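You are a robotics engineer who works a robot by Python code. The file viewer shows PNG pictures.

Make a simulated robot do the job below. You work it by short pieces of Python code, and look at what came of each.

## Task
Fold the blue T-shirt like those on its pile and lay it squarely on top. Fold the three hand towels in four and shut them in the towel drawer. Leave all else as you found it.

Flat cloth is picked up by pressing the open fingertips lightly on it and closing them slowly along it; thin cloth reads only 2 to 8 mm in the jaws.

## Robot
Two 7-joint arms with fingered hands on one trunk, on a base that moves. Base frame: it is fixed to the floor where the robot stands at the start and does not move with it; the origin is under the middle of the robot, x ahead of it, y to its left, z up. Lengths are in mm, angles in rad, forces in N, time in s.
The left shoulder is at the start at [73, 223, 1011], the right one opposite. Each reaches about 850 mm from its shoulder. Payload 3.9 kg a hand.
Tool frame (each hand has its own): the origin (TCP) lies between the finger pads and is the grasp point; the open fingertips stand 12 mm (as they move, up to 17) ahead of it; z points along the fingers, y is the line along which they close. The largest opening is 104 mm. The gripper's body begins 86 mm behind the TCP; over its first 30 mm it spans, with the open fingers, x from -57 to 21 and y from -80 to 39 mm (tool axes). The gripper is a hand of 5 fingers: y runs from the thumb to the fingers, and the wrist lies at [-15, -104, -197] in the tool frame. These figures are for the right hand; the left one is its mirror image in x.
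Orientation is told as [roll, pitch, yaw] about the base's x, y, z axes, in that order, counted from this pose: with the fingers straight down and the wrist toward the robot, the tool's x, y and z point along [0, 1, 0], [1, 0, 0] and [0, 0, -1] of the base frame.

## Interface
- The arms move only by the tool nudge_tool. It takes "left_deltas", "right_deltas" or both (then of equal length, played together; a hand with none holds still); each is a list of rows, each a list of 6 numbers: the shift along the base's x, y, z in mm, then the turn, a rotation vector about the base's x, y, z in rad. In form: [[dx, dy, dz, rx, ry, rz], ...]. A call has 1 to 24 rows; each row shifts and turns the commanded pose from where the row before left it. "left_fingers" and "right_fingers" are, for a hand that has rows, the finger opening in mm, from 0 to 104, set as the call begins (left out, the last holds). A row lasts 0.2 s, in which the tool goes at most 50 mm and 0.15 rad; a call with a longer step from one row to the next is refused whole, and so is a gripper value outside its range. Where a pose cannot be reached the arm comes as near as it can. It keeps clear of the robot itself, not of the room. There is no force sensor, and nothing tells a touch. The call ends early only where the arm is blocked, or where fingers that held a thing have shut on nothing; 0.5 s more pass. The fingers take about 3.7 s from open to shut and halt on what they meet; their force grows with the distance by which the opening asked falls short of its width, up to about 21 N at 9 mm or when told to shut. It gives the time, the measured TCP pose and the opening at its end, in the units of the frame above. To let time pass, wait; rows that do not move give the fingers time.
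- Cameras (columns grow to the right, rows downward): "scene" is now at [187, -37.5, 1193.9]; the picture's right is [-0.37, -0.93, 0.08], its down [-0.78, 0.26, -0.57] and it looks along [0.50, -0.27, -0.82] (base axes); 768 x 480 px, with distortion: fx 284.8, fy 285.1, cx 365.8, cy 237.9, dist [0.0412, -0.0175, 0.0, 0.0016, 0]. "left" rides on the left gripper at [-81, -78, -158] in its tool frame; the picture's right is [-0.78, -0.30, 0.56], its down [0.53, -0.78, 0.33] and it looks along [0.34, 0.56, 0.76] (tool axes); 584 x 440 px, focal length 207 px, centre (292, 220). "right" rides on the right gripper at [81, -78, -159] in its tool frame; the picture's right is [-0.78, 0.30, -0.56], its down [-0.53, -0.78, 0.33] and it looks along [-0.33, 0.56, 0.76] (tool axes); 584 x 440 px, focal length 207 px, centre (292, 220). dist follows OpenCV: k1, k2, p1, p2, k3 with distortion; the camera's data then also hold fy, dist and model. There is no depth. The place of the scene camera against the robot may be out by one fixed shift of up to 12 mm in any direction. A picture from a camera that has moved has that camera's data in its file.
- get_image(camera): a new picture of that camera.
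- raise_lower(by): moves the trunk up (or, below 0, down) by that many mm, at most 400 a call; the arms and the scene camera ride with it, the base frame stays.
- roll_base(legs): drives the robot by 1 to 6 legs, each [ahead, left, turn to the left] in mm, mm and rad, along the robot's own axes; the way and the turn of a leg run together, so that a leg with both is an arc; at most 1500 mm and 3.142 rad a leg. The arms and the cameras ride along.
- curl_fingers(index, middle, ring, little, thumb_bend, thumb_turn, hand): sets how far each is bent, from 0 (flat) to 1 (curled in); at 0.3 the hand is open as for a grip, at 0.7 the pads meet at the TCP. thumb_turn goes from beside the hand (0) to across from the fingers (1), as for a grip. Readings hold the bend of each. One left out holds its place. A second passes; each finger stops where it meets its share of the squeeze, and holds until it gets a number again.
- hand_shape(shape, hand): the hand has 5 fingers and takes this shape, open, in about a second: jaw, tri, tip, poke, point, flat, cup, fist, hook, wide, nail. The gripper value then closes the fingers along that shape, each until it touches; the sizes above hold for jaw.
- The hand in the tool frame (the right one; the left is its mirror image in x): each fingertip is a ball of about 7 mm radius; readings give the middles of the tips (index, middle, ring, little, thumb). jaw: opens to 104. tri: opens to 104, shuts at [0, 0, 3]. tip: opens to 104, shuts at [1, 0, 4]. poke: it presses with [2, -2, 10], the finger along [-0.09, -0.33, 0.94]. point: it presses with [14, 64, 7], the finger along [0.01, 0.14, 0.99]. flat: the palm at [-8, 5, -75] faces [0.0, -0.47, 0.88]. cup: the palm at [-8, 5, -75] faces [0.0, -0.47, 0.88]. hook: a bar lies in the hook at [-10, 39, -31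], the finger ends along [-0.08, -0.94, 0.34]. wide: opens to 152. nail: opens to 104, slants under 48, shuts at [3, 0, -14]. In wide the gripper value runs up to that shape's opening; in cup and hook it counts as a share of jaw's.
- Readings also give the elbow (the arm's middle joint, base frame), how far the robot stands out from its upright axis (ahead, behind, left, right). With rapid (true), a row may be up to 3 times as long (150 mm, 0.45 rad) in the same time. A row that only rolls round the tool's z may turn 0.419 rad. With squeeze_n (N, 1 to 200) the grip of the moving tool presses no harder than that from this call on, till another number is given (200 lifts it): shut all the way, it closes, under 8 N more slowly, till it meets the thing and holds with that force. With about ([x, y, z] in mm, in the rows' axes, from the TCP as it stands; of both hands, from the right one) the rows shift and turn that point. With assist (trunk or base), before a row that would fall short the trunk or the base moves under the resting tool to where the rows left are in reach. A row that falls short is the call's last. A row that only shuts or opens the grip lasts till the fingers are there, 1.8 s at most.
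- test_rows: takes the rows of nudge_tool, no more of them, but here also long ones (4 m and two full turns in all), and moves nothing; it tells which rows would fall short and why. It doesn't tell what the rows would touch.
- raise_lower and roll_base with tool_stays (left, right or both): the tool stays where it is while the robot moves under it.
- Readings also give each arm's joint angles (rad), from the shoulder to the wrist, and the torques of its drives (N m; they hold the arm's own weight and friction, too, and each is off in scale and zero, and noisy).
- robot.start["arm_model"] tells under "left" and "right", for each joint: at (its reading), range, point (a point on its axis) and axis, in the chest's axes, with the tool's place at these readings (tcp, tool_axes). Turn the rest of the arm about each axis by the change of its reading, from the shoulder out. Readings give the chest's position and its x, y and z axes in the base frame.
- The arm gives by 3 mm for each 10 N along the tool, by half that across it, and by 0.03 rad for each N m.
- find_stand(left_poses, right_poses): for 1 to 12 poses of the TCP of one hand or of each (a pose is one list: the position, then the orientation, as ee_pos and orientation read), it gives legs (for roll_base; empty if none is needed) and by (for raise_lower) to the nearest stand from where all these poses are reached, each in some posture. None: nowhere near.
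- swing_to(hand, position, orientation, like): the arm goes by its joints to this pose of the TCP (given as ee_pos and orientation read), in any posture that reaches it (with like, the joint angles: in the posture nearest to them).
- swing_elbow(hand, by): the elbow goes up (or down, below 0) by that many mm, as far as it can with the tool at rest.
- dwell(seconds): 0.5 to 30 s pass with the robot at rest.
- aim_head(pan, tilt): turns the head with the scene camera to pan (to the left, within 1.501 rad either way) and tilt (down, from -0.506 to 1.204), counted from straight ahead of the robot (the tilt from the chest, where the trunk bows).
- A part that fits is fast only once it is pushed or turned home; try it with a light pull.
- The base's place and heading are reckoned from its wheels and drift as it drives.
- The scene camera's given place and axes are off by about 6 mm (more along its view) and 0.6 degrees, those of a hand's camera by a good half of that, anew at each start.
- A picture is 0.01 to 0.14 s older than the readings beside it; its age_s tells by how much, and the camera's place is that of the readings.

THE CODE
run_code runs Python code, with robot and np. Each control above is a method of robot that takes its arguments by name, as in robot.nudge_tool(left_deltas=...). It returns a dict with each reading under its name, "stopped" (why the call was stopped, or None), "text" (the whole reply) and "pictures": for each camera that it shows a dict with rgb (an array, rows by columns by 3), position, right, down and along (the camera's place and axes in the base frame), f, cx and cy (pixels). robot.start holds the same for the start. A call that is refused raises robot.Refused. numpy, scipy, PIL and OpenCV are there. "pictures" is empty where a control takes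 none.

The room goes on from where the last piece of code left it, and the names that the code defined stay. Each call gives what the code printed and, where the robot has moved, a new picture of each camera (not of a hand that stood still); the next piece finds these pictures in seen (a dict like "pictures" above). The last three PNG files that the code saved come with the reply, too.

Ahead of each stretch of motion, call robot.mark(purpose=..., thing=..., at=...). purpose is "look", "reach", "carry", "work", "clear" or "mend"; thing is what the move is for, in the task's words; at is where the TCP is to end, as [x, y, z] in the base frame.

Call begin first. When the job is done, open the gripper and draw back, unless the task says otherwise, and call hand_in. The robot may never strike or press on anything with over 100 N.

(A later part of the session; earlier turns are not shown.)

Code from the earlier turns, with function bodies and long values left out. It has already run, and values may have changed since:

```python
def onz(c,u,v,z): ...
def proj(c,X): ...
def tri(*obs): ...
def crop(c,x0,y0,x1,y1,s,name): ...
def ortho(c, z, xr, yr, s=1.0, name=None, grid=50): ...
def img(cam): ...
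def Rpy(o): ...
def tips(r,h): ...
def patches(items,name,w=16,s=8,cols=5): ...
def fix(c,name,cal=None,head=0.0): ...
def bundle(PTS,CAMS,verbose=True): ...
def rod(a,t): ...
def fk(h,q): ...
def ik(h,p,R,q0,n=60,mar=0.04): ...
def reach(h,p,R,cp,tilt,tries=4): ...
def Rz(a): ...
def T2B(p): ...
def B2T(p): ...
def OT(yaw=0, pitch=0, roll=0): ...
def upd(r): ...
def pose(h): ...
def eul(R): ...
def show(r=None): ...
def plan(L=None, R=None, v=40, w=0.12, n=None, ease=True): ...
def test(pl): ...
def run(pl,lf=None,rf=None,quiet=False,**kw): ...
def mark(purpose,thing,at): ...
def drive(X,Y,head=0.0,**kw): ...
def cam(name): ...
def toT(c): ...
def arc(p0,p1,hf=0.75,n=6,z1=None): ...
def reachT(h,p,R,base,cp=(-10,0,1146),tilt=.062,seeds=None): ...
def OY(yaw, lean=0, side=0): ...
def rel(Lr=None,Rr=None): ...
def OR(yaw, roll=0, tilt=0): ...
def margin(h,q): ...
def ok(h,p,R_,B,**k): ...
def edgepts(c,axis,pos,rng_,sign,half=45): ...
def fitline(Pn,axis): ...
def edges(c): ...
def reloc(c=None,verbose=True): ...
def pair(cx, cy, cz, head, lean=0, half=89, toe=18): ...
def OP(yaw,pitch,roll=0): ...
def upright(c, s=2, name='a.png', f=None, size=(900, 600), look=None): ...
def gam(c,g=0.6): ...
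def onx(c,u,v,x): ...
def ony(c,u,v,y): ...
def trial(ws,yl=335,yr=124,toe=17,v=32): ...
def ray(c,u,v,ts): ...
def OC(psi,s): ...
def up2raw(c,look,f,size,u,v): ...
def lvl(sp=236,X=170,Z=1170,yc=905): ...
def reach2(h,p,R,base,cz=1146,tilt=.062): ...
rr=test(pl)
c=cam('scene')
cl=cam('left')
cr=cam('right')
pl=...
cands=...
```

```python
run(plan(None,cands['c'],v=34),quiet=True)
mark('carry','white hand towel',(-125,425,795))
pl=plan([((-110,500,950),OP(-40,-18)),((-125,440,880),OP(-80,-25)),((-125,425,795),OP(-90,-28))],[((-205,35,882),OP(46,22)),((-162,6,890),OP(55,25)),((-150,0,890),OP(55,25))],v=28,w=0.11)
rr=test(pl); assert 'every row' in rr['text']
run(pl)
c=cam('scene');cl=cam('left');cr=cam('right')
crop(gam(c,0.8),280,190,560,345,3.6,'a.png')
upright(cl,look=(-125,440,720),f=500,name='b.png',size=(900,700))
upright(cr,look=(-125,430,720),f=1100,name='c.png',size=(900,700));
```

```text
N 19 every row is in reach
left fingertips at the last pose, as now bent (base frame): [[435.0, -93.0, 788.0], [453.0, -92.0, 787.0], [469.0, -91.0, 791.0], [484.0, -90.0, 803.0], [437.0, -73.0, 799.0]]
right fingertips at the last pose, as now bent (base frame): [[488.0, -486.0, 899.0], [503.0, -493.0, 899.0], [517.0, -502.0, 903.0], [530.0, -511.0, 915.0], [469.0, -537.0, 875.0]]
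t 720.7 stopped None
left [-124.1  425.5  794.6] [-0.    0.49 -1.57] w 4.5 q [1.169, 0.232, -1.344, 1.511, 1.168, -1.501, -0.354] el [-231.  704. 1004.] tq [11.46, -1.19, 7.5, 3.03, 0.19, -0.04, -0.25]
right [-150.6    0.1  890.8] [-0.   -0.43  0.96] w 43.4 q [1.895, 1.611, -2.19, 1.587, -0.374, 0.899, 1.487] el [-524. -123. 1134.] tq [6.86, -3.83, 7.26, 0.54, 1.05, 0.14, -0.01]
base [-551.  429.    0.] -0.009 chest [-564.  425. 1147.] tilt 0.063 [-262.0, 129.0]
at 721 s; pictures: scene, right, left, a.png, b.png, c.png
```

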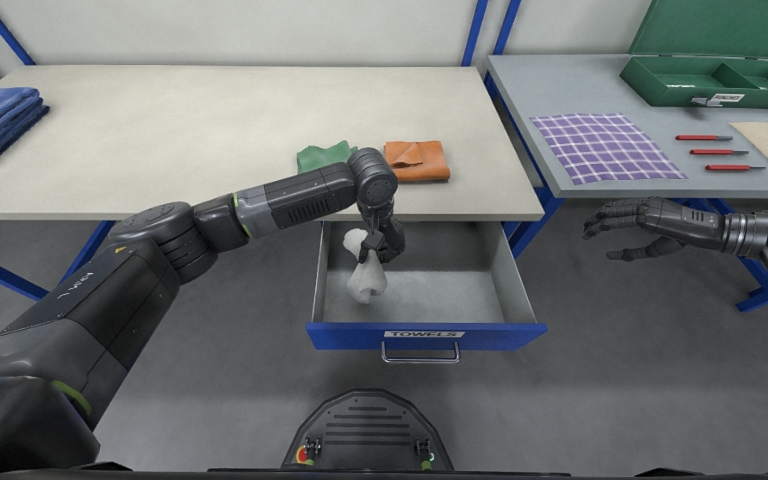

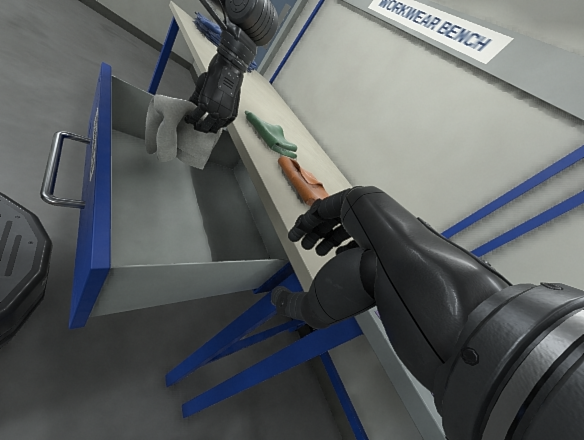

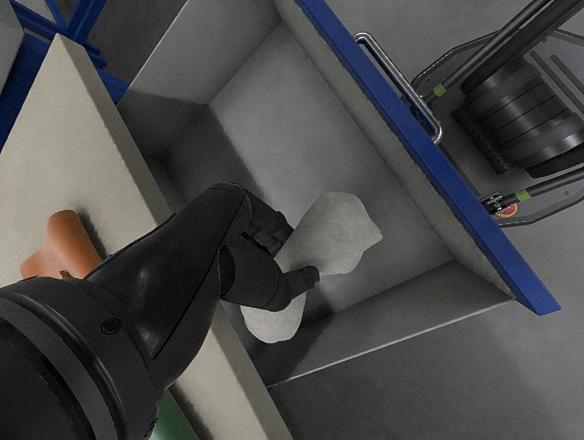

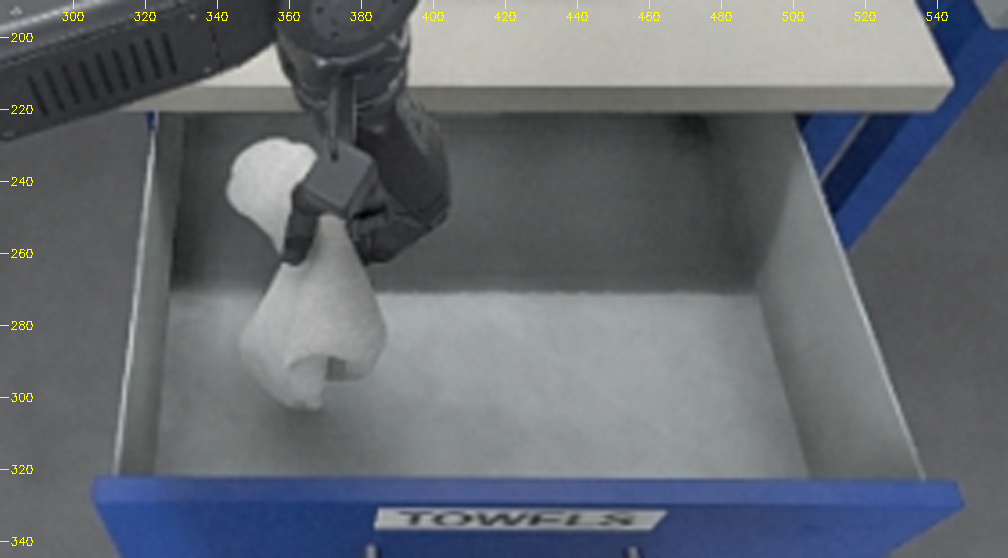

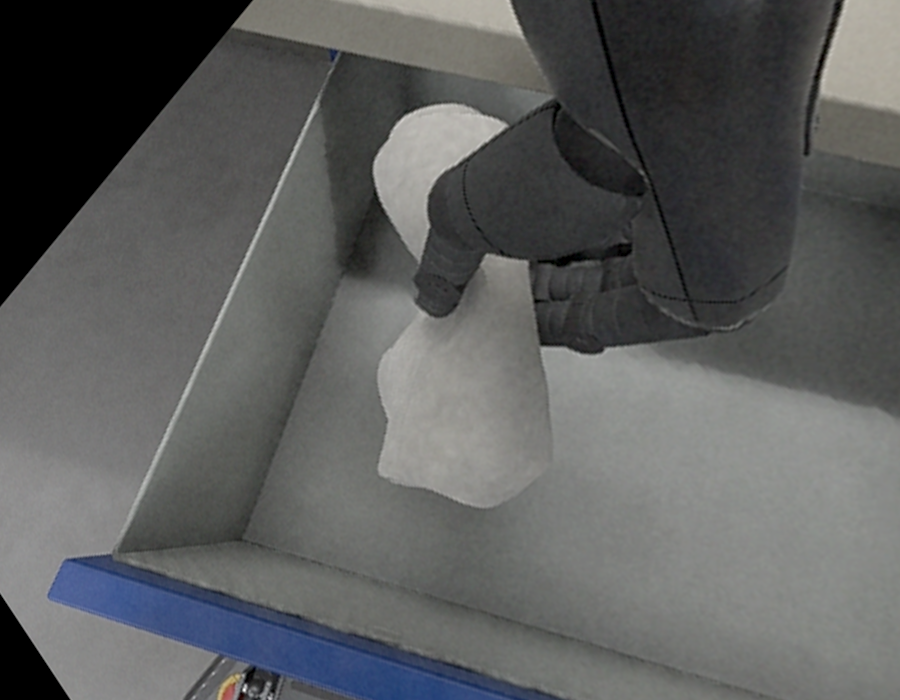

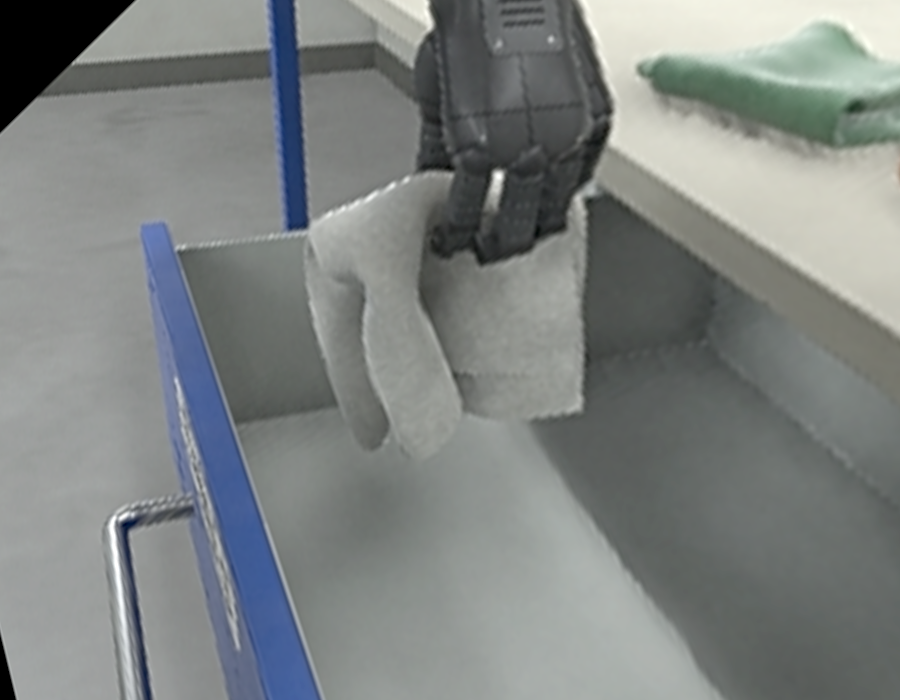

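```python
crop(gam(cr,0.8),130,85,240,180,8,'a.png')
crop(gam(c,0.8),335,220,410,310,9,'b.png')
print(tri((cr,166,162),(c,377,294)), tri((cr,151,153),(c,365,302)))
for Y in (430,450,470): print(Y,ony(cr,204,169,Y),ony(cr,166,162,Y),ony(cr,151,153,Y))
print('floor', tri((cl,453,260),(cr,112,129)), tri((cl,283,22),(cr,110,266)))
```

```text
(array([-146.8,  403. ,  671.5]), [6.7, 6.7]) (array([-169.1,  433.1,  664.7]), [3.0, 3.0])
430 [-39.657 430.    667.989] [-131.52   430.     655.174] [-167.219  430.     668.033]
450 [-29.198 450.    654.39 ] [-124.803  450.     641.052] [-161.956  450.     654.435]
470 [-18.738 470.    640.791] [-118.086  470.     626.931] [-156.694  470.     640.838]
floor (array([-239.9,  538.6,  632.3]), [10.0, 10.0]) (array([-242.7,  132.5,  671. ]), [2.6, 2.6])
at 721 s; pictures: a.png, b.png
```

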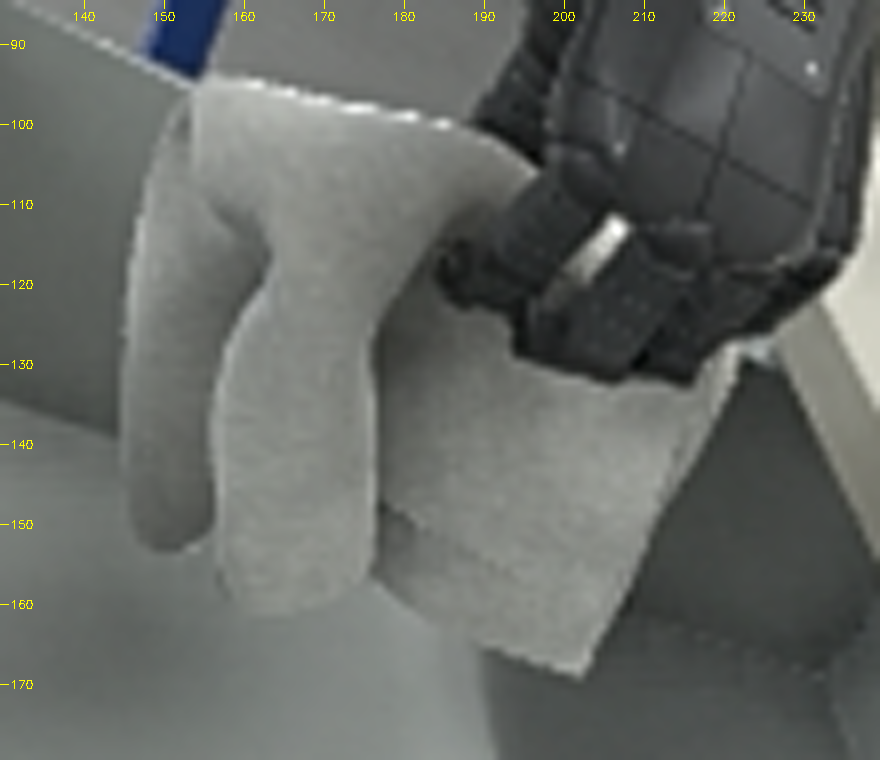

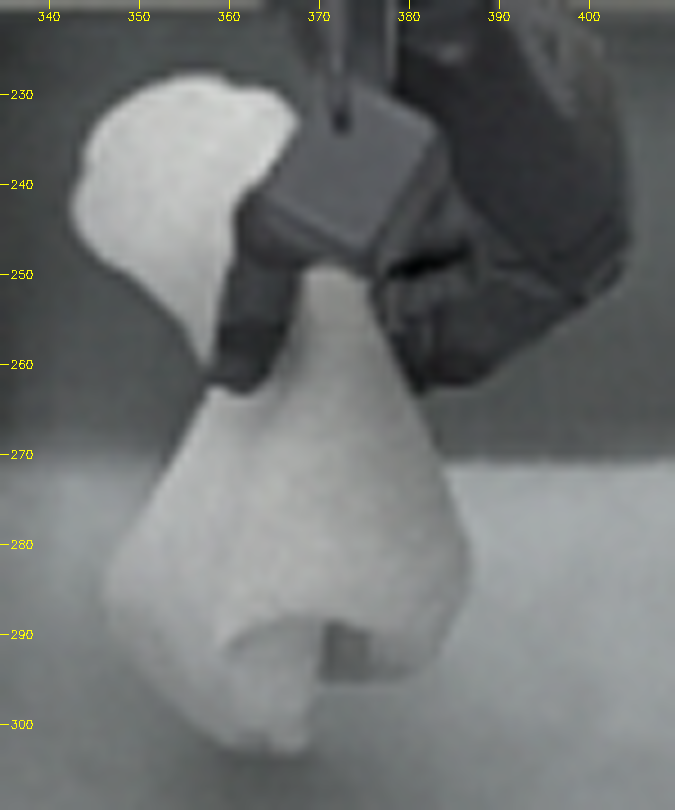

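```python
pl=plan([((-125,452,782),OP(-90,4))],None,v=20,w=0.1)
rr=test(pl); assert 'every row' in rr['text']
run(pl)
c=cam('scene');cl=cam('left');cr=cam('right')
crop(gam(c,0.8),310,210,420,325,8,'a.png')
upright(cl,look=(-125,450,720),f=500,name='b.png',size=(900,700))
upright(cr,look=(-125,450,720),f=1500,name='c.png',size=(900,700));
```

```text
N 7 every row is in reach
left fingertips at the last pose, as now bent (base frame): [[432.0, -71.0, 778.0], [448.0, -68.0, 780.0], [464.0, -63.0, 783.0], [478.0, -57.0, 794.0], [428.0, -48.0, 778.0]]
t 723.5 stopped None
left [-125.4  453.1  781.9] [-0.   -0.07 -1.57] w 4.6 q [0.894, 0.559, -1.086, 1.667, 1.422, -1.086, -0.724] el [-303.  807.  958.] tq [10.53, 1.25, 6.77, 3.46, 0.77, 0.45, -0.31]
right [-150.8    0.1  891. ] [-0.   -0.43  0.96] w 43.4 q [1.894, 1.609, -2.192, 1.585, -0.37, 0.901, 1.485] el [-524. -123. 1134.] tq [6.65, -4.25, 6.93, 0.23, 0.97, 0.15, -0.02]
base [-551.  429.    0.] -0.009 chest [-564.  426. 1147.] tilt 0.062 [-262.0, 129.0]
at 724 s; pictures: scene, left, a.png, b.png, c.png
```

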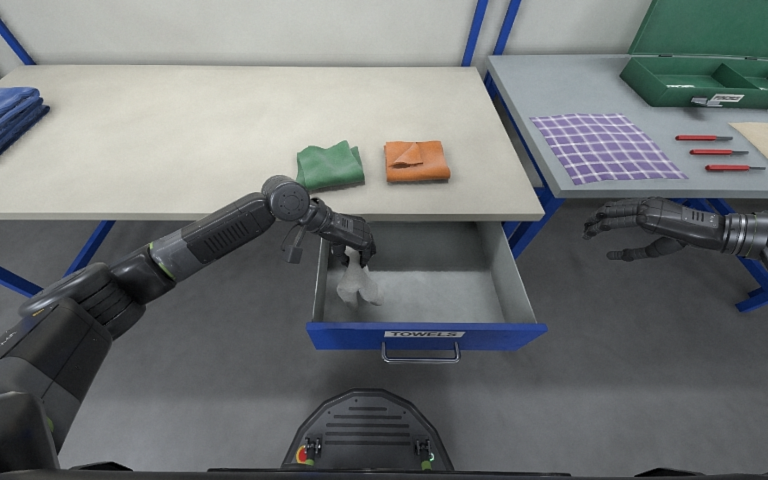

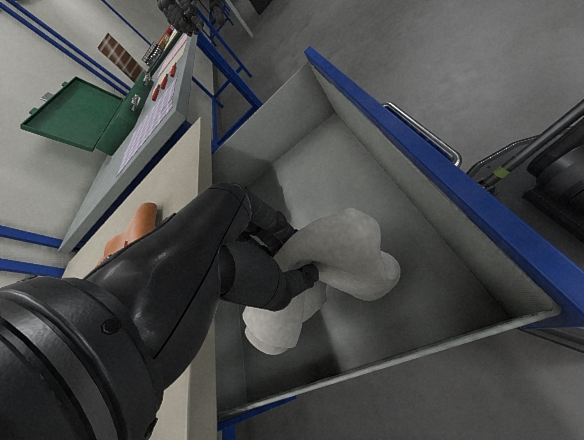

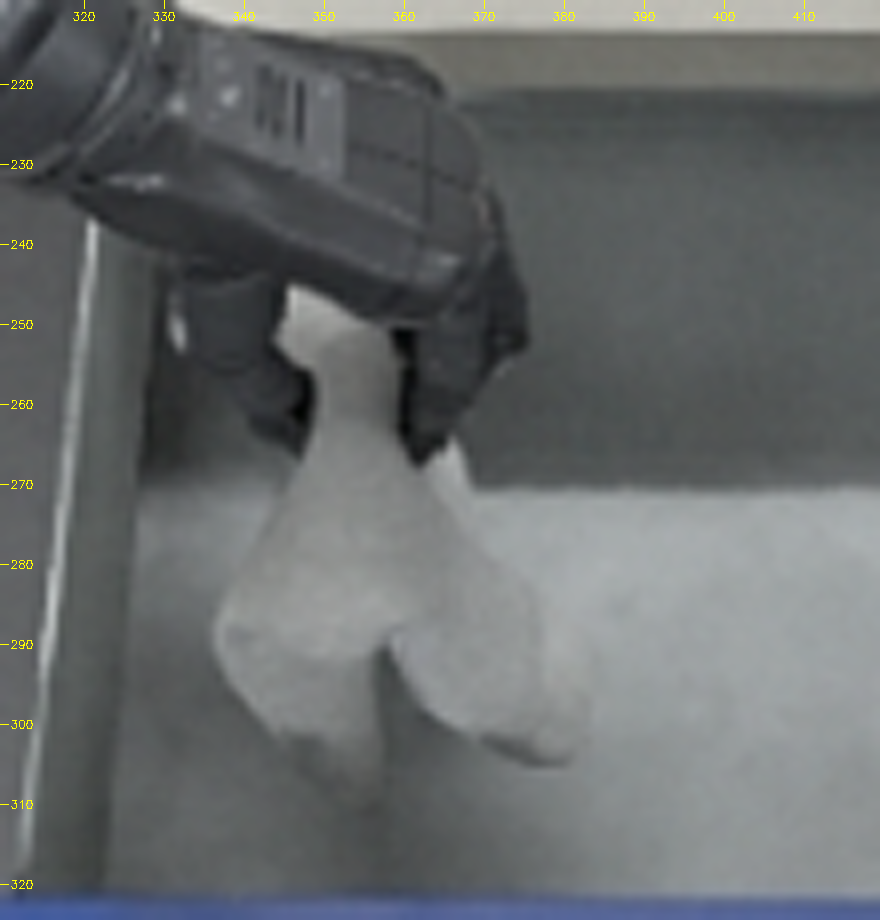

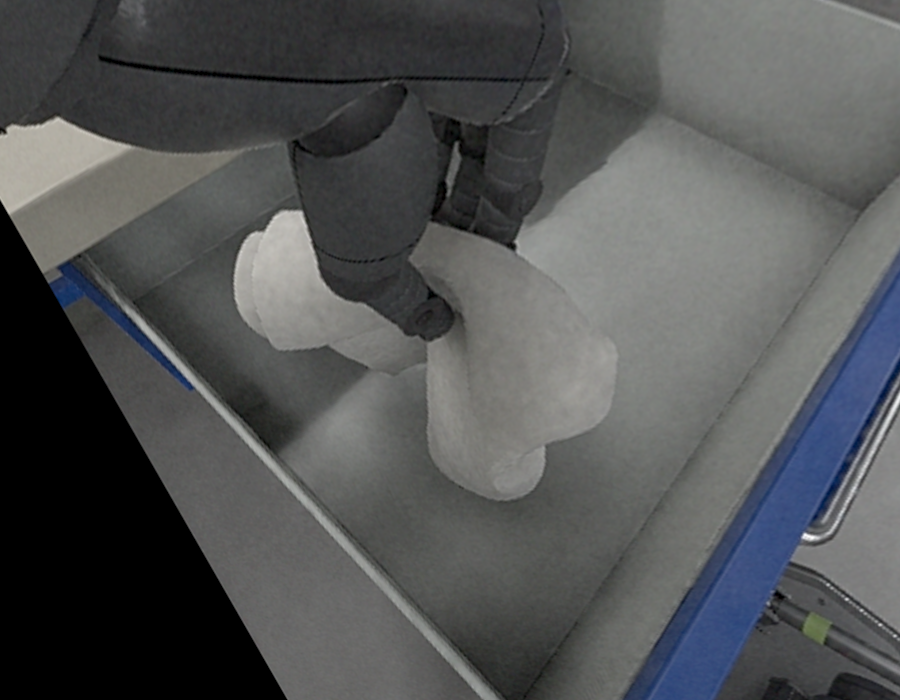

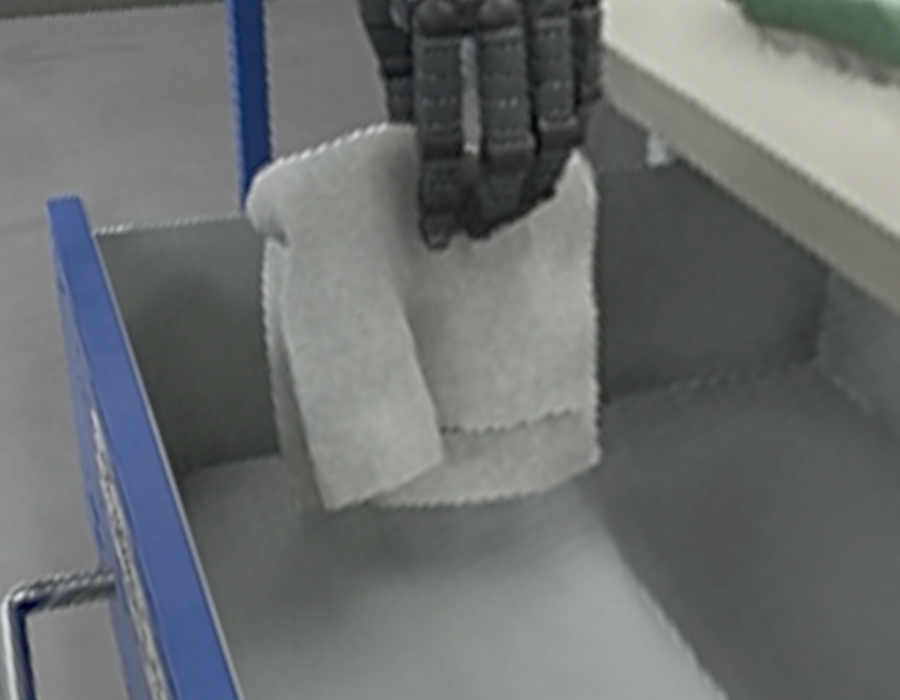

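```python
mark('carry','white hand towel',(-128,400,650))
ws=[((340,792),8),((250,786),13),((238,772),14),((258,755),14),((300,733),14),((345,700),14)]
pl=plan([((-128,y,z),OP(-90,p)) for (y,z),p in ws],None,v=22,w=0.1)
rr=test(pl); assert 'every row' in rr['text']
run(pl)
c=cam('scene');cl=cam('left');cr=cam('right')
crop(gam(c,0.8),340,215,480,330,7,'a.png')
upright(cl,look=(-125,320,660),f=500,name='b.png',size=(900,700))
upright(cr,look=(-125,320,670),f=1300,name='c.png',size=(900,700));
```

```text
N 19 every row is in reach
left fingertips at the last pose, as now bent (base frame): [[445.0, -180.0, 697.0], [463.0, -177.0, 698.0], [478.0, -170.0, 703.0], [492.0, -162.0, 713.0], [442.0, -157.0, 694.0]]
t 728.1 stopped None
left [-127.3  345.7  699.5] [ 0.   -0.24 -1.57] w 4.6 q [0.761, 0.288, -1.124, 1.34, 1.442, -0.841, -0.969] el [-310.  724.  907.] tq [9.63, -1.39, 5.68, 4.45, 0.77, 0.38, -0.21]
right [-150.7   -0.1  891. ] [-0.   -0.43  0.96] w 43.4 q [1.894, 1.607, -2.194, 1.583, -0.368, 0.897, 1.482] el [-524. -123. 1135.] tq [6.52, -4.14, 6.99, 0.15, 0.96, 0.1, -0.01]
base [-551.  429.    0.] -0.009 chest [-564.  425. 1148.] tilt 0.062 [-262.0, 129.0]
at 728 s; pictures: scene, left, a.png, b.png, c.png
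```

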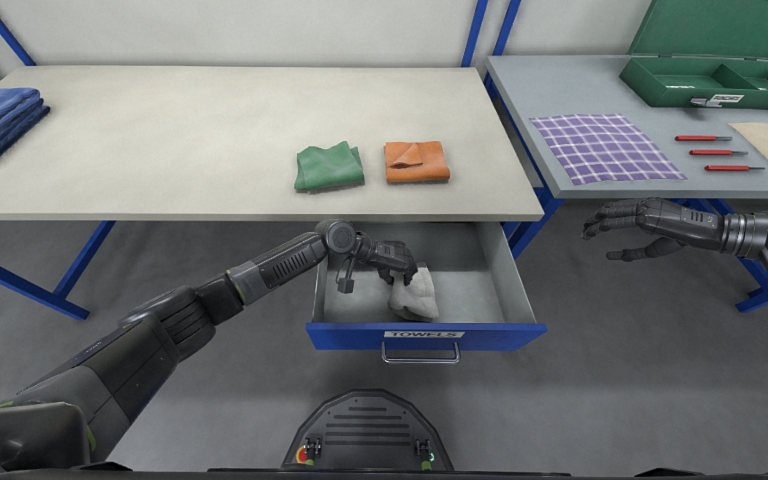

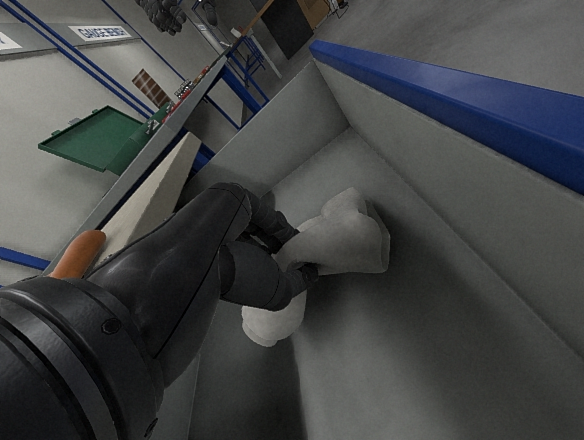

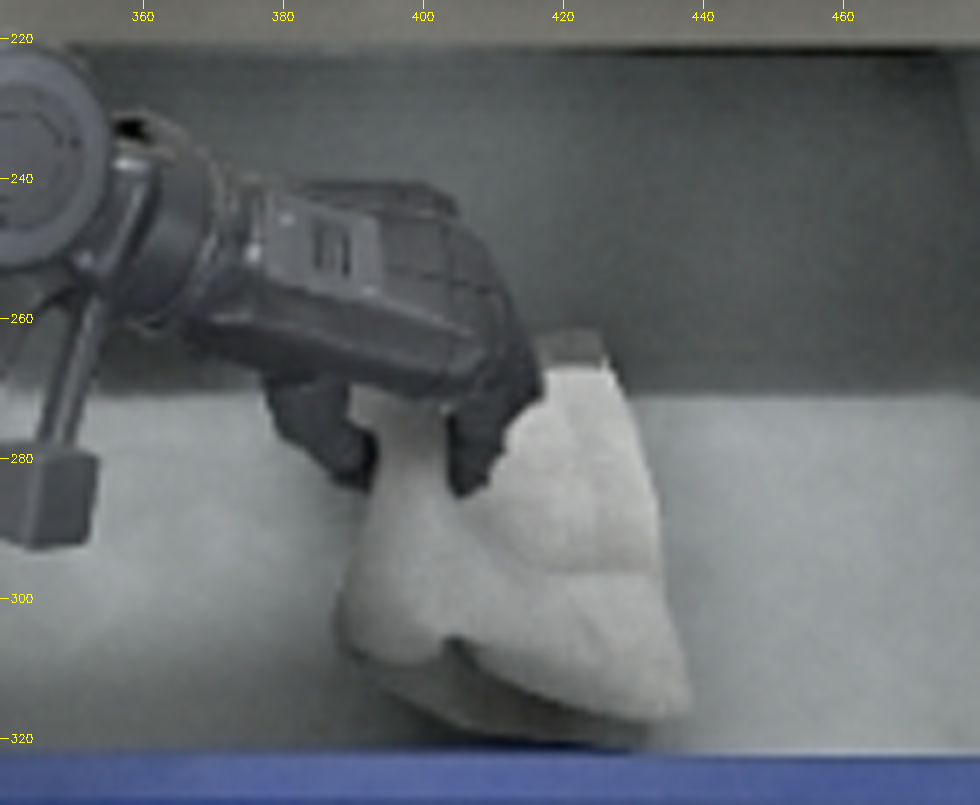

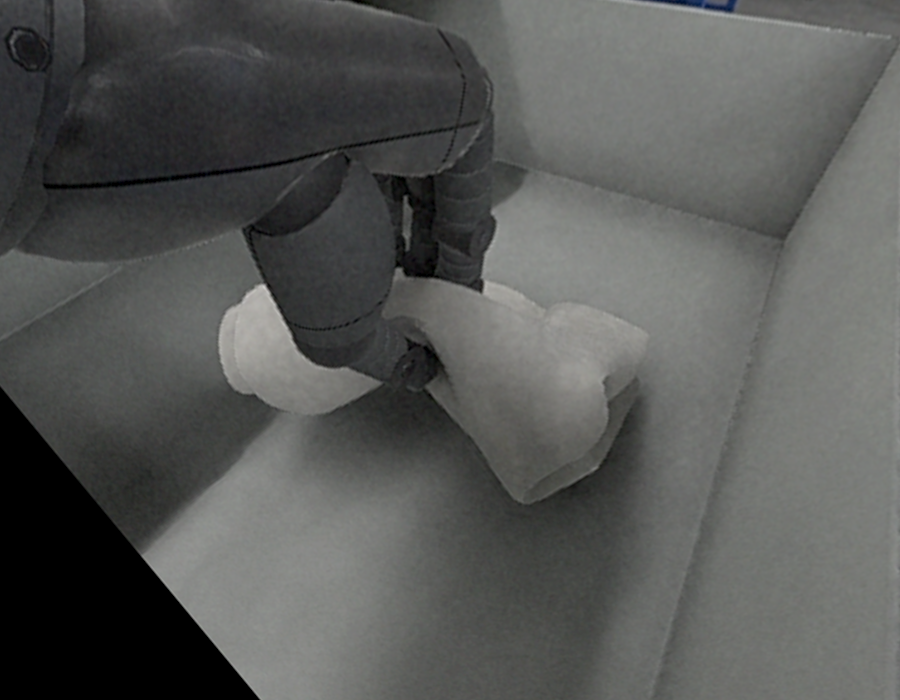

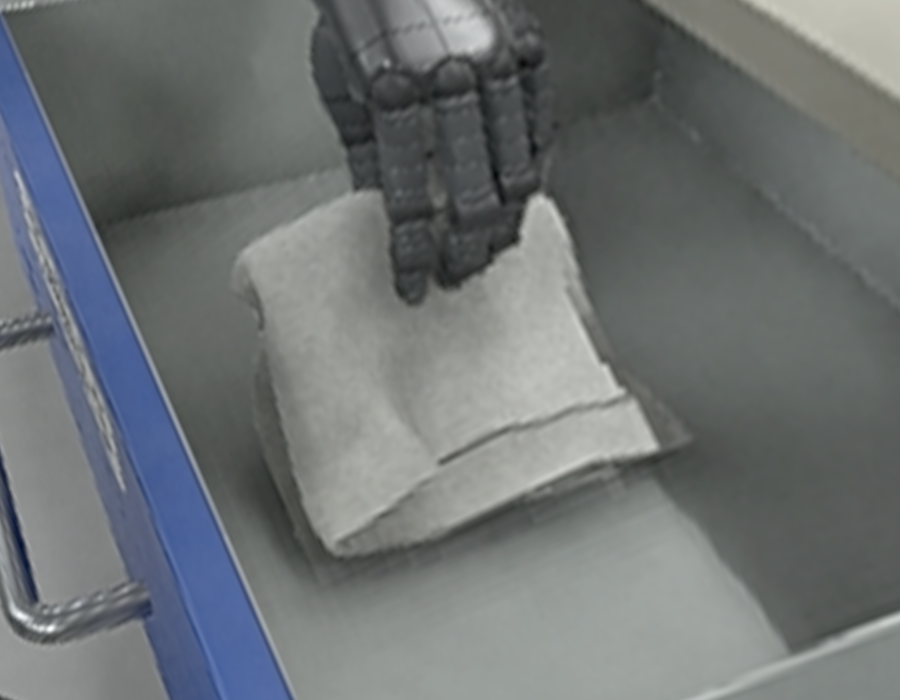

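```python
ws=[((378,672),14),((398,653),13)]
pl=plan([((-127,y,z),OP(-90,p)) for (y,z),p in ws],None,v=14,w=0.1)
rr=test(pl); assert 'every row' in rr['text']
run(pl,quiet=True)
c1=cam('scene')
mark('clear','white hand towel',(-127,430,760))
run(rel([[0,0.5,0.3]]*7,None),lf=48,squeeze_n=200,quiet=True)
ws=[((418,658),10),((436,670),6),((436,710),4),((428,765),2)]
pl=plan([((-127,y,z),OP(-90,p)) for (y,z),p in ws],None,v=16,w=0.1)
rr=test(pl); assert 'every row' in rr['text']
run(pl)
c=cam('scene');cl=cam('left');cr=cam('right')
crop(gam(c,0.8),310,215,450,330,7,'a.png')
upright(cl,look=(-125,380,640),f=500,name='b.png',size=(900,700))
upright(cr,look=(-125,370,640),f=1500,name='c.png',size=(900,700));
```

```text
N 6 every row is in reach
left fingertips at the last pose, as now bent (base frame): [[437.0, -128.0, 651.0], [455.0, -125.0, 652.0], [470.0, -119.0, 656.0], [484.0, -111.0, 666.0], [435.0, -105.0, 648.0]]
N 10 every row is in reach
left fingertips at the last pose, as now bent (base frame): [[437.0, -119.0, 763.0], [454.0, -116.0, 763.0], [471.0, -114.0, 767.0], [486.0, -114.0, 779.0], [433.0, -56.0, 762.0]]
t 734.4 stopped None
left [-127.5  428.2  765.4] [-0.   -0.04 -1.57] w 48.8 q [0.897, 0.485, -1.131, 1.621, 1.351, -1.072, -0.682] el [-294.  785.  952.] tq [10.1, 1.29, 6.56, 4.09, 0.51, 0.42, -0.08]
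right [-150.7    0.   890.9] [-0.   -0.43  0.96] w 43.4 q [1.894, 1.607, -2.194, 1.583, -0.368, 0.899, 1.482] el [-524. -123. 1135.] tq [6.66, -4.03, 7.49, 0.93, 0.9, 0.09, 0.09]
base [-551.  429.    0.] -0.009 chest [-564.  426. 1147.] tilt 0.062 [-262.0, 129.0]
at 734 s; pictures: scene, left, a.png, b.png, c.png
```

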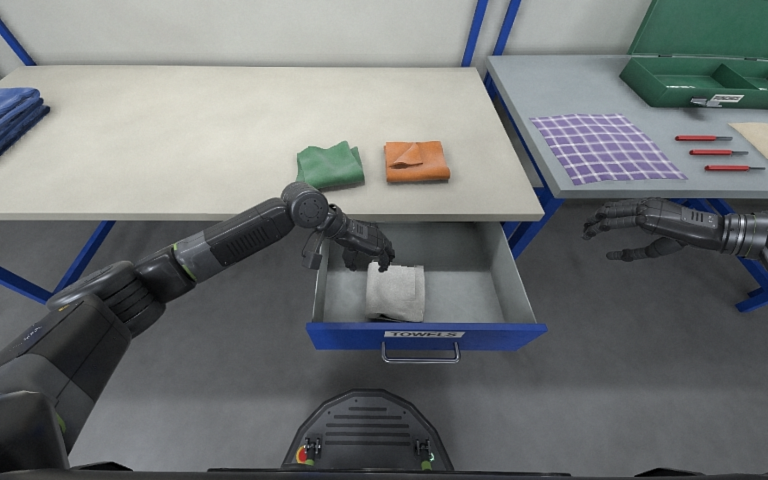

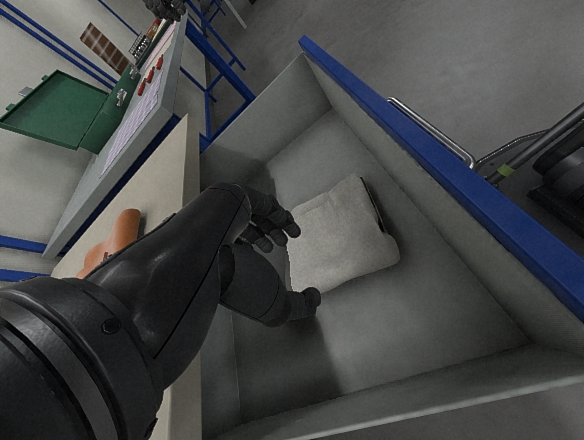

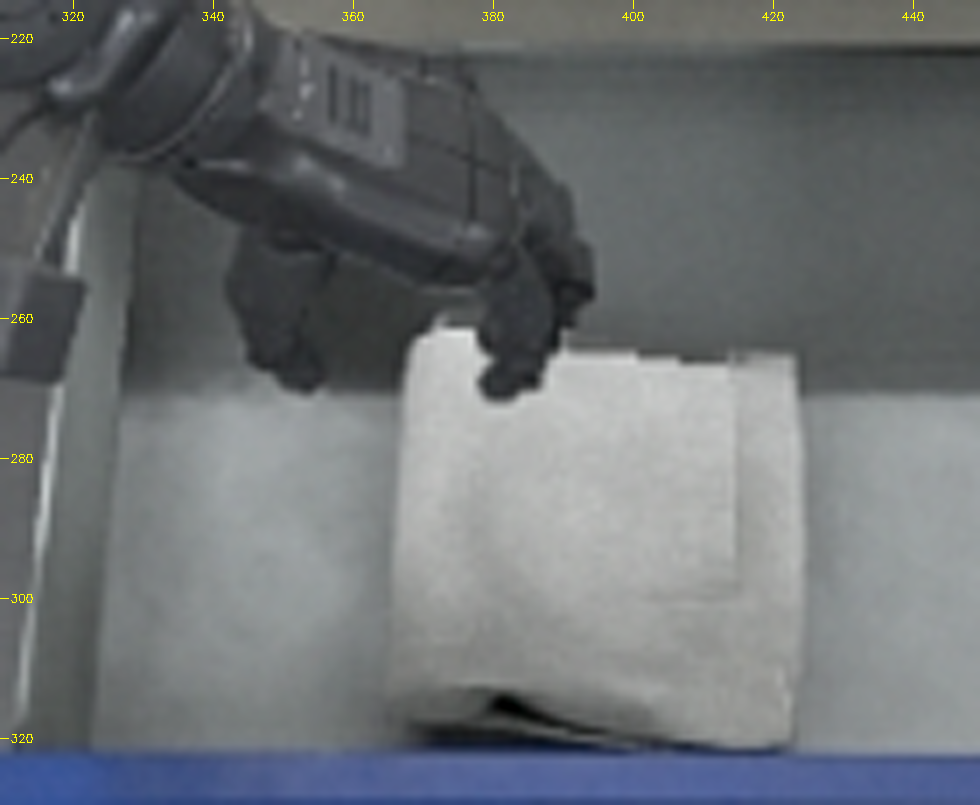

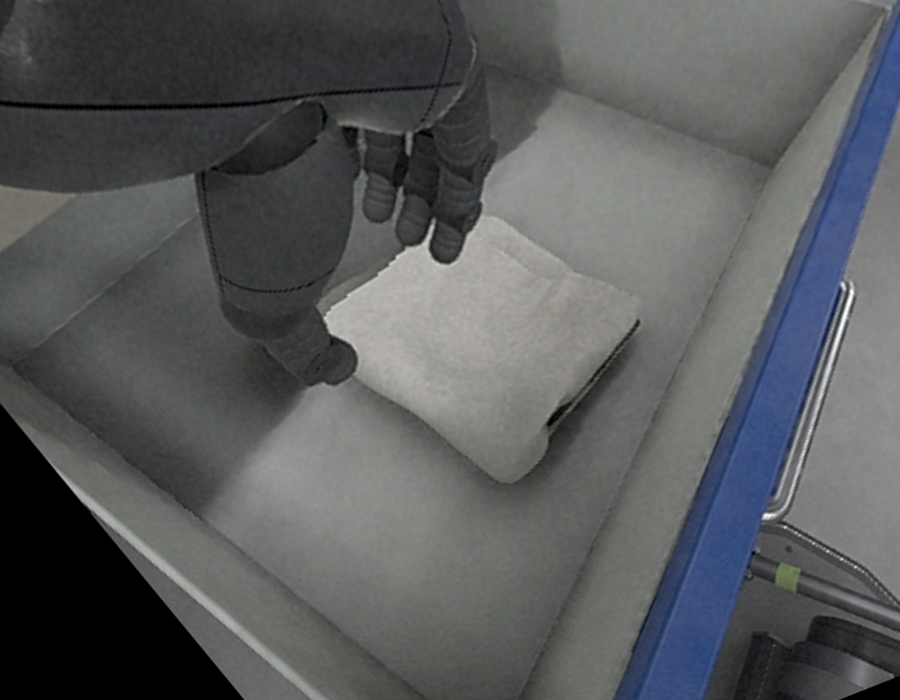

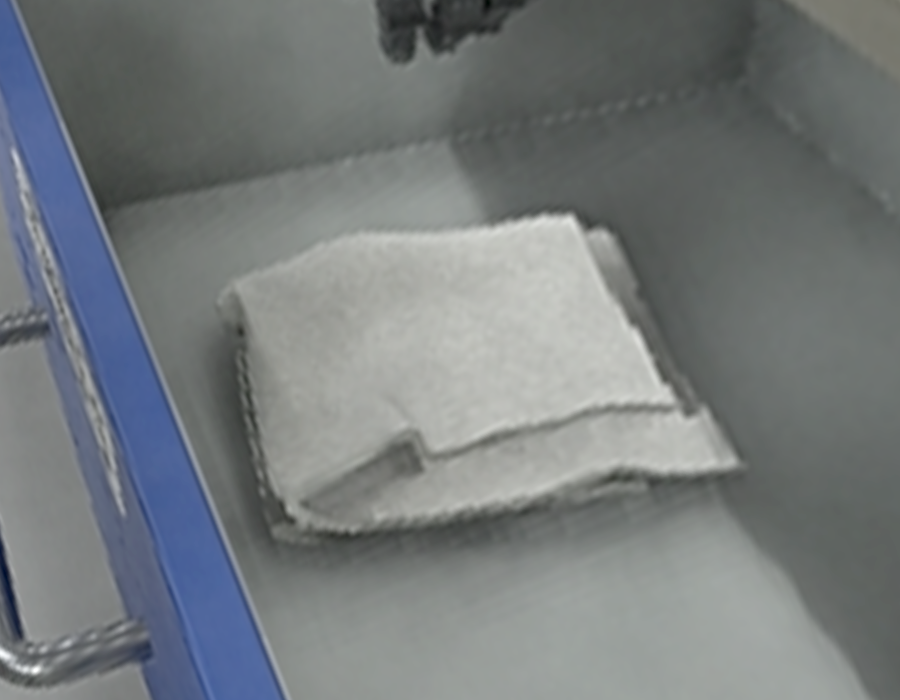

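```python
ortho(gam(c,0.8),630,(-270,140),(60,570),2,'a.png')
ortho(gam(cl,0.7),620,(-270,160),(60,570),2,'b.png')
ortho(gam(cr,0.8),620,(-270,160),(60,570),2,'c.png');
print(tri((cl,358,174),(c,422,321)), tri((cl,401,260),(c,367,317)))
```

```text
(array([-215.6,  296.3,  653.1]), [0.8, 0.8]) (array([-198.5,  430. ,  630. ]), [2.3, 2.3])
at 734 s; pictures: a.png, b.png, c.png
```

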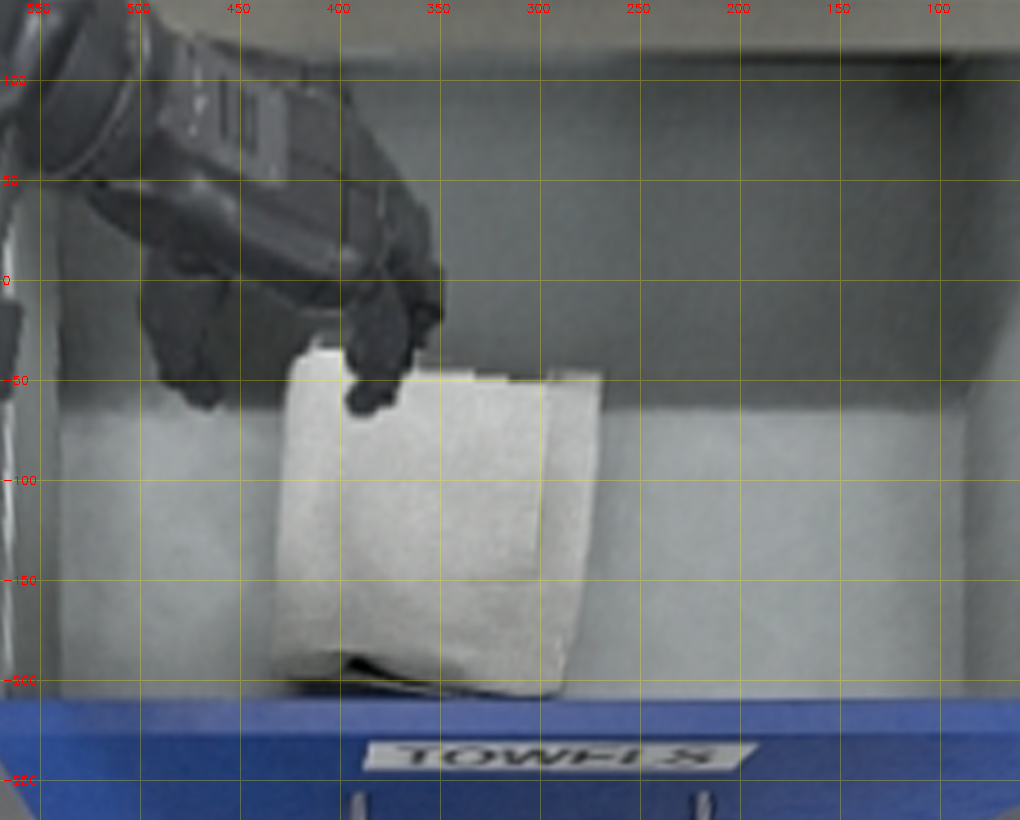

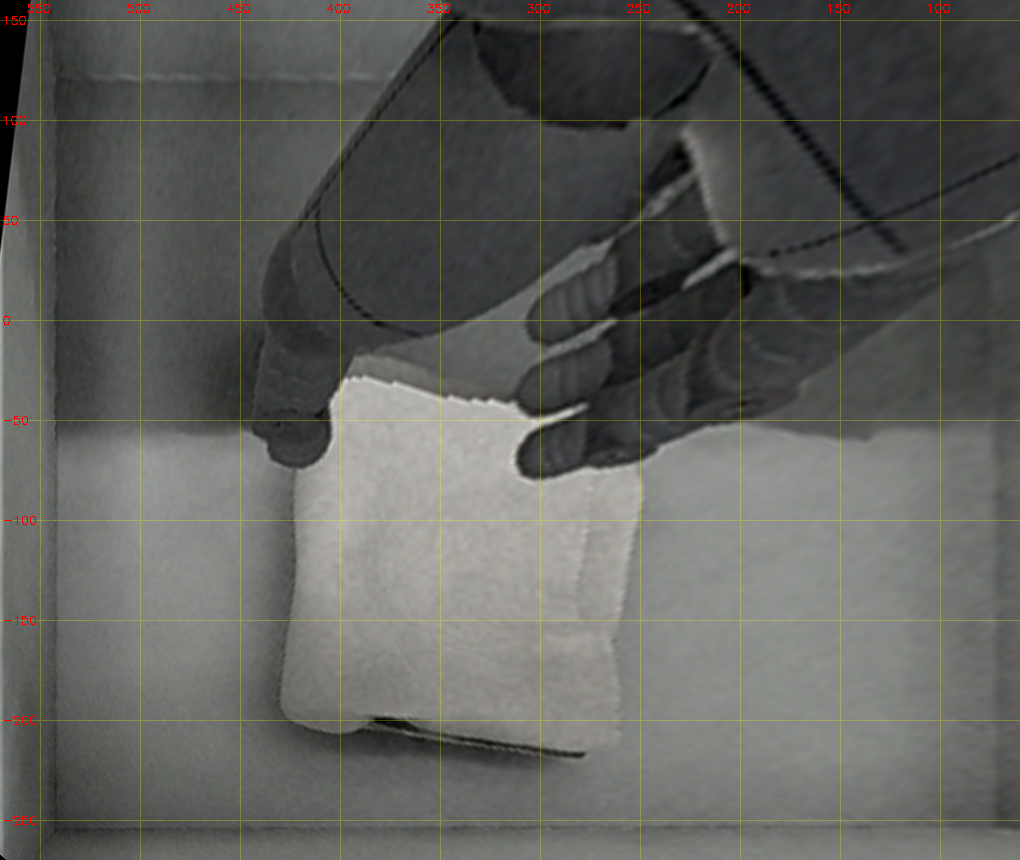

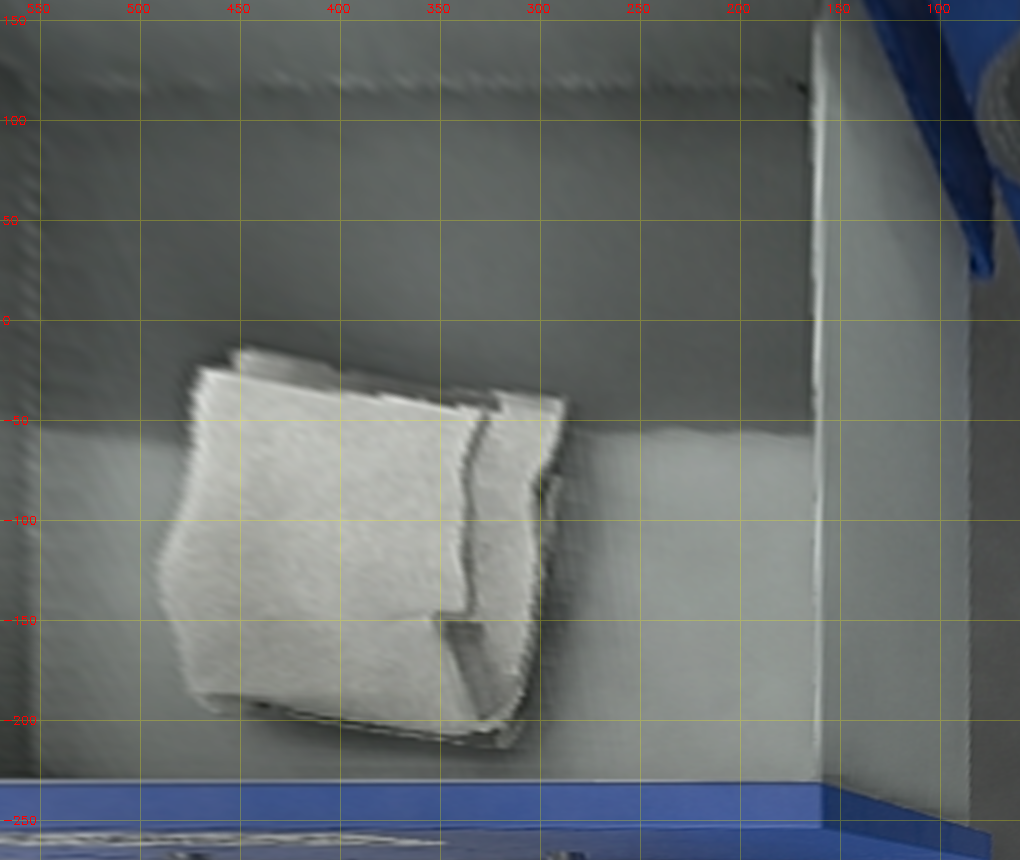

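```python
mark('carry','white hand towel',(-38,345,648))
pl=plan([((-160,375,715),OR(-93,2,1)),((-173,347,672),OR(-94,3,1)),((-173,346,648),OR(-94,3,1))],None,v=20,w=0.1)
rr=test(pl); assert 'every row' in rr['text']
run(pl,quiet=True)
pl=plan([((-140,346,648),OR(-93,5,1)),((-100,346,648),OR(-91,8,1)),((-38,346,648),OR(-88,21,1))],None,v=14,w=0.08)
rr=test(pl); assert 'every row' in rr['text']
run(pl)
c=cam('scene');cl=cam('left');cr=cam('right')
ortho(gam(cl,0.7),634,(-270,160),(60,570),2,'b.png')
upright(gam(cr,0.8),look=(0,350,660),f=1200,name='c.png',size=(900,700));
```

```text
N 10 every row is in reach
left fingertips at the last pose, as now bent (base frame): [[402.0, -207.0, 645.0], [419.0, -205.0, 646.0], [436.0, -205.0, 650.0], [451.0, -206.0, 663.0], [403.0, -143.0, 645.0]]
N 12 every row is in reach
left fingertips at the last pose, as now bent (base frame): [[541.0, -184.0, 639.0], [556.0, -182.0, 646.0], [570.0, -179.0, 654.0], [581.0, -180.0, 671.0], [534.0, -121.0, 641.0]]
t 739.9 stopped None
left [-38.3 343.4 651.6] [ 0.37 -0.03 -1.54] w 48.4 q [0.838, 0.14, -1.246, 1.084, 1.03, -0.621, -0.894] el [-289.  675.  917.] tq [6.45, 0.88, 2.32, 0.63, -0.56, -0.57, -0.19]
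right [-152.2    0.1  891.7] [-0.   -0.44  0.96] w 43.4 q [1.894, 1.607, -2.194, 1.585, -0.368, 0.897, 1.482] el [-524. -123. 1136.] tq [6.64, -4.0, 7.06, 0.39, 0.95, 0.08, 0.05]
base [-551.  429.    0.] -0.009 chest [-566.  425. 1148.] tilt 0.06 [-262.0, 129.0]
at 740 s; pictures: scene, left, b.png, c.png
```

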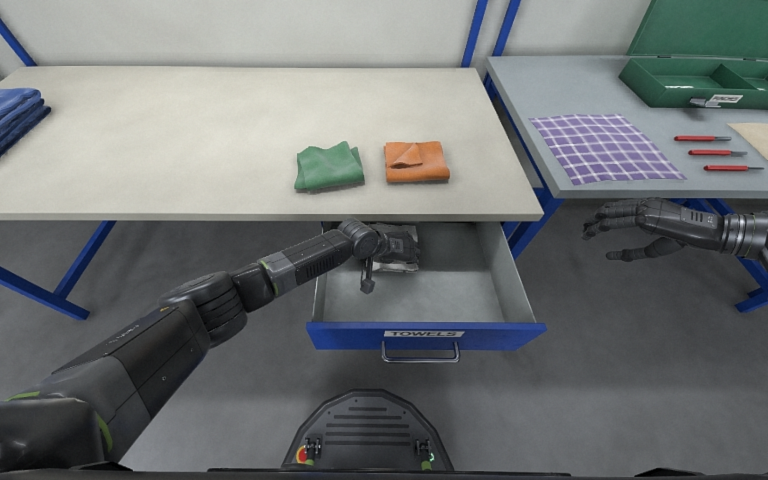

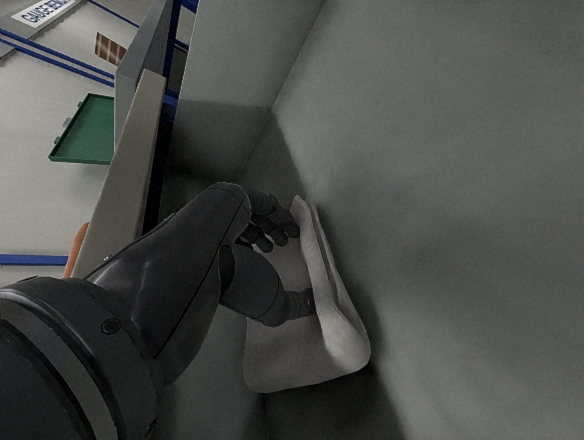

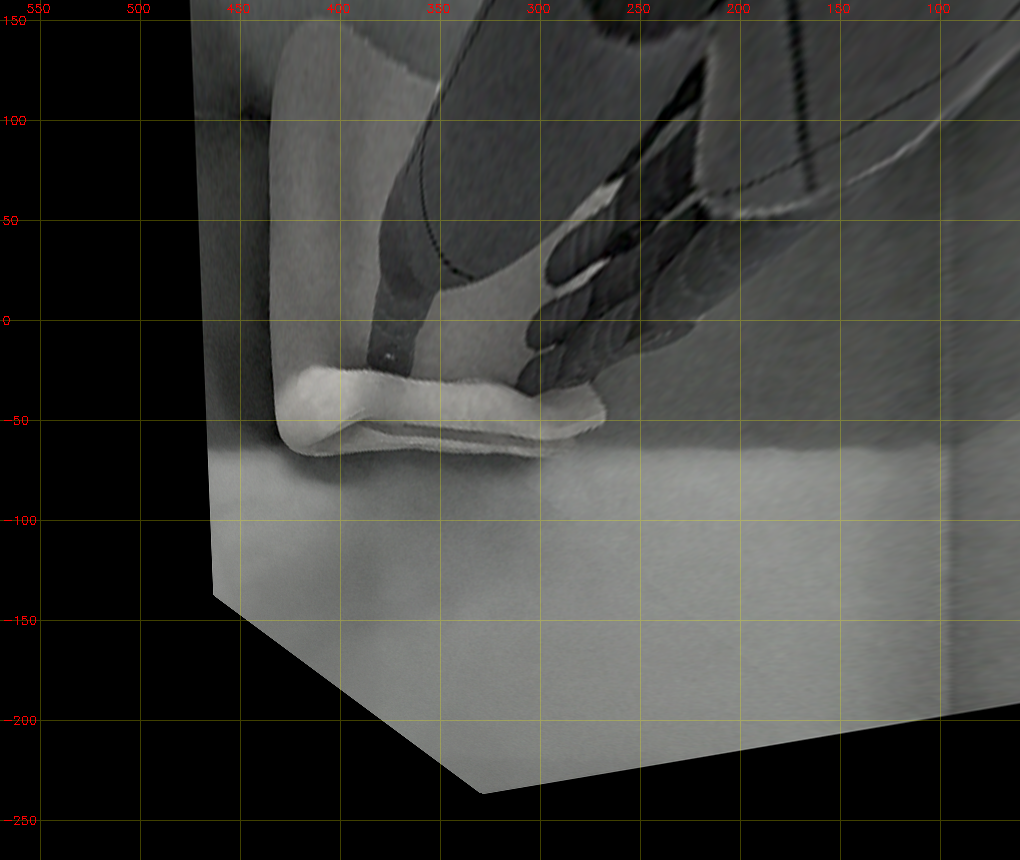

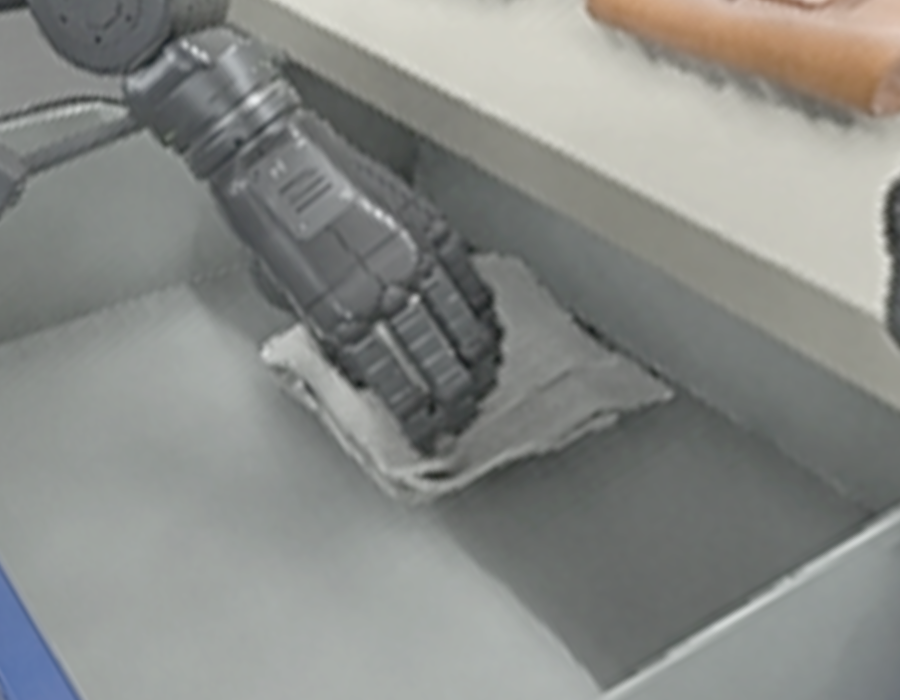

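```python
ortho(gam(c,0.9),815,(20,300),(170,670),2.2,'a.png')
upright(gam(cr,0.9),look=(160,420,815),f=1500,name='c.png',size=(1100,600));
B=(-551,429,0)
print([reach2('left',(x,y,822),OR(yw,0,1),B) for x,y,yw in ((165,530,10),(190,240,0),(150,240,0),(150,240,-30))])
print([reach2('left',(-12,y,805),OP(0,p),B) for y in (520,400,300) for p in (45,52)])
print([reach2('left',(-158,y,780),OP(-90,14),B) for y in (140,170,200)])
```

```text
['0.39/1004', '-', '-', '-']
['0.14/827', '0.06/834', '0.04/840', '0.04/839', '0.04/852', '0.04/850']
['0.16/940', '0.26/930', '0.35/924']
at 740 s; pictures: a.png, c.png
```

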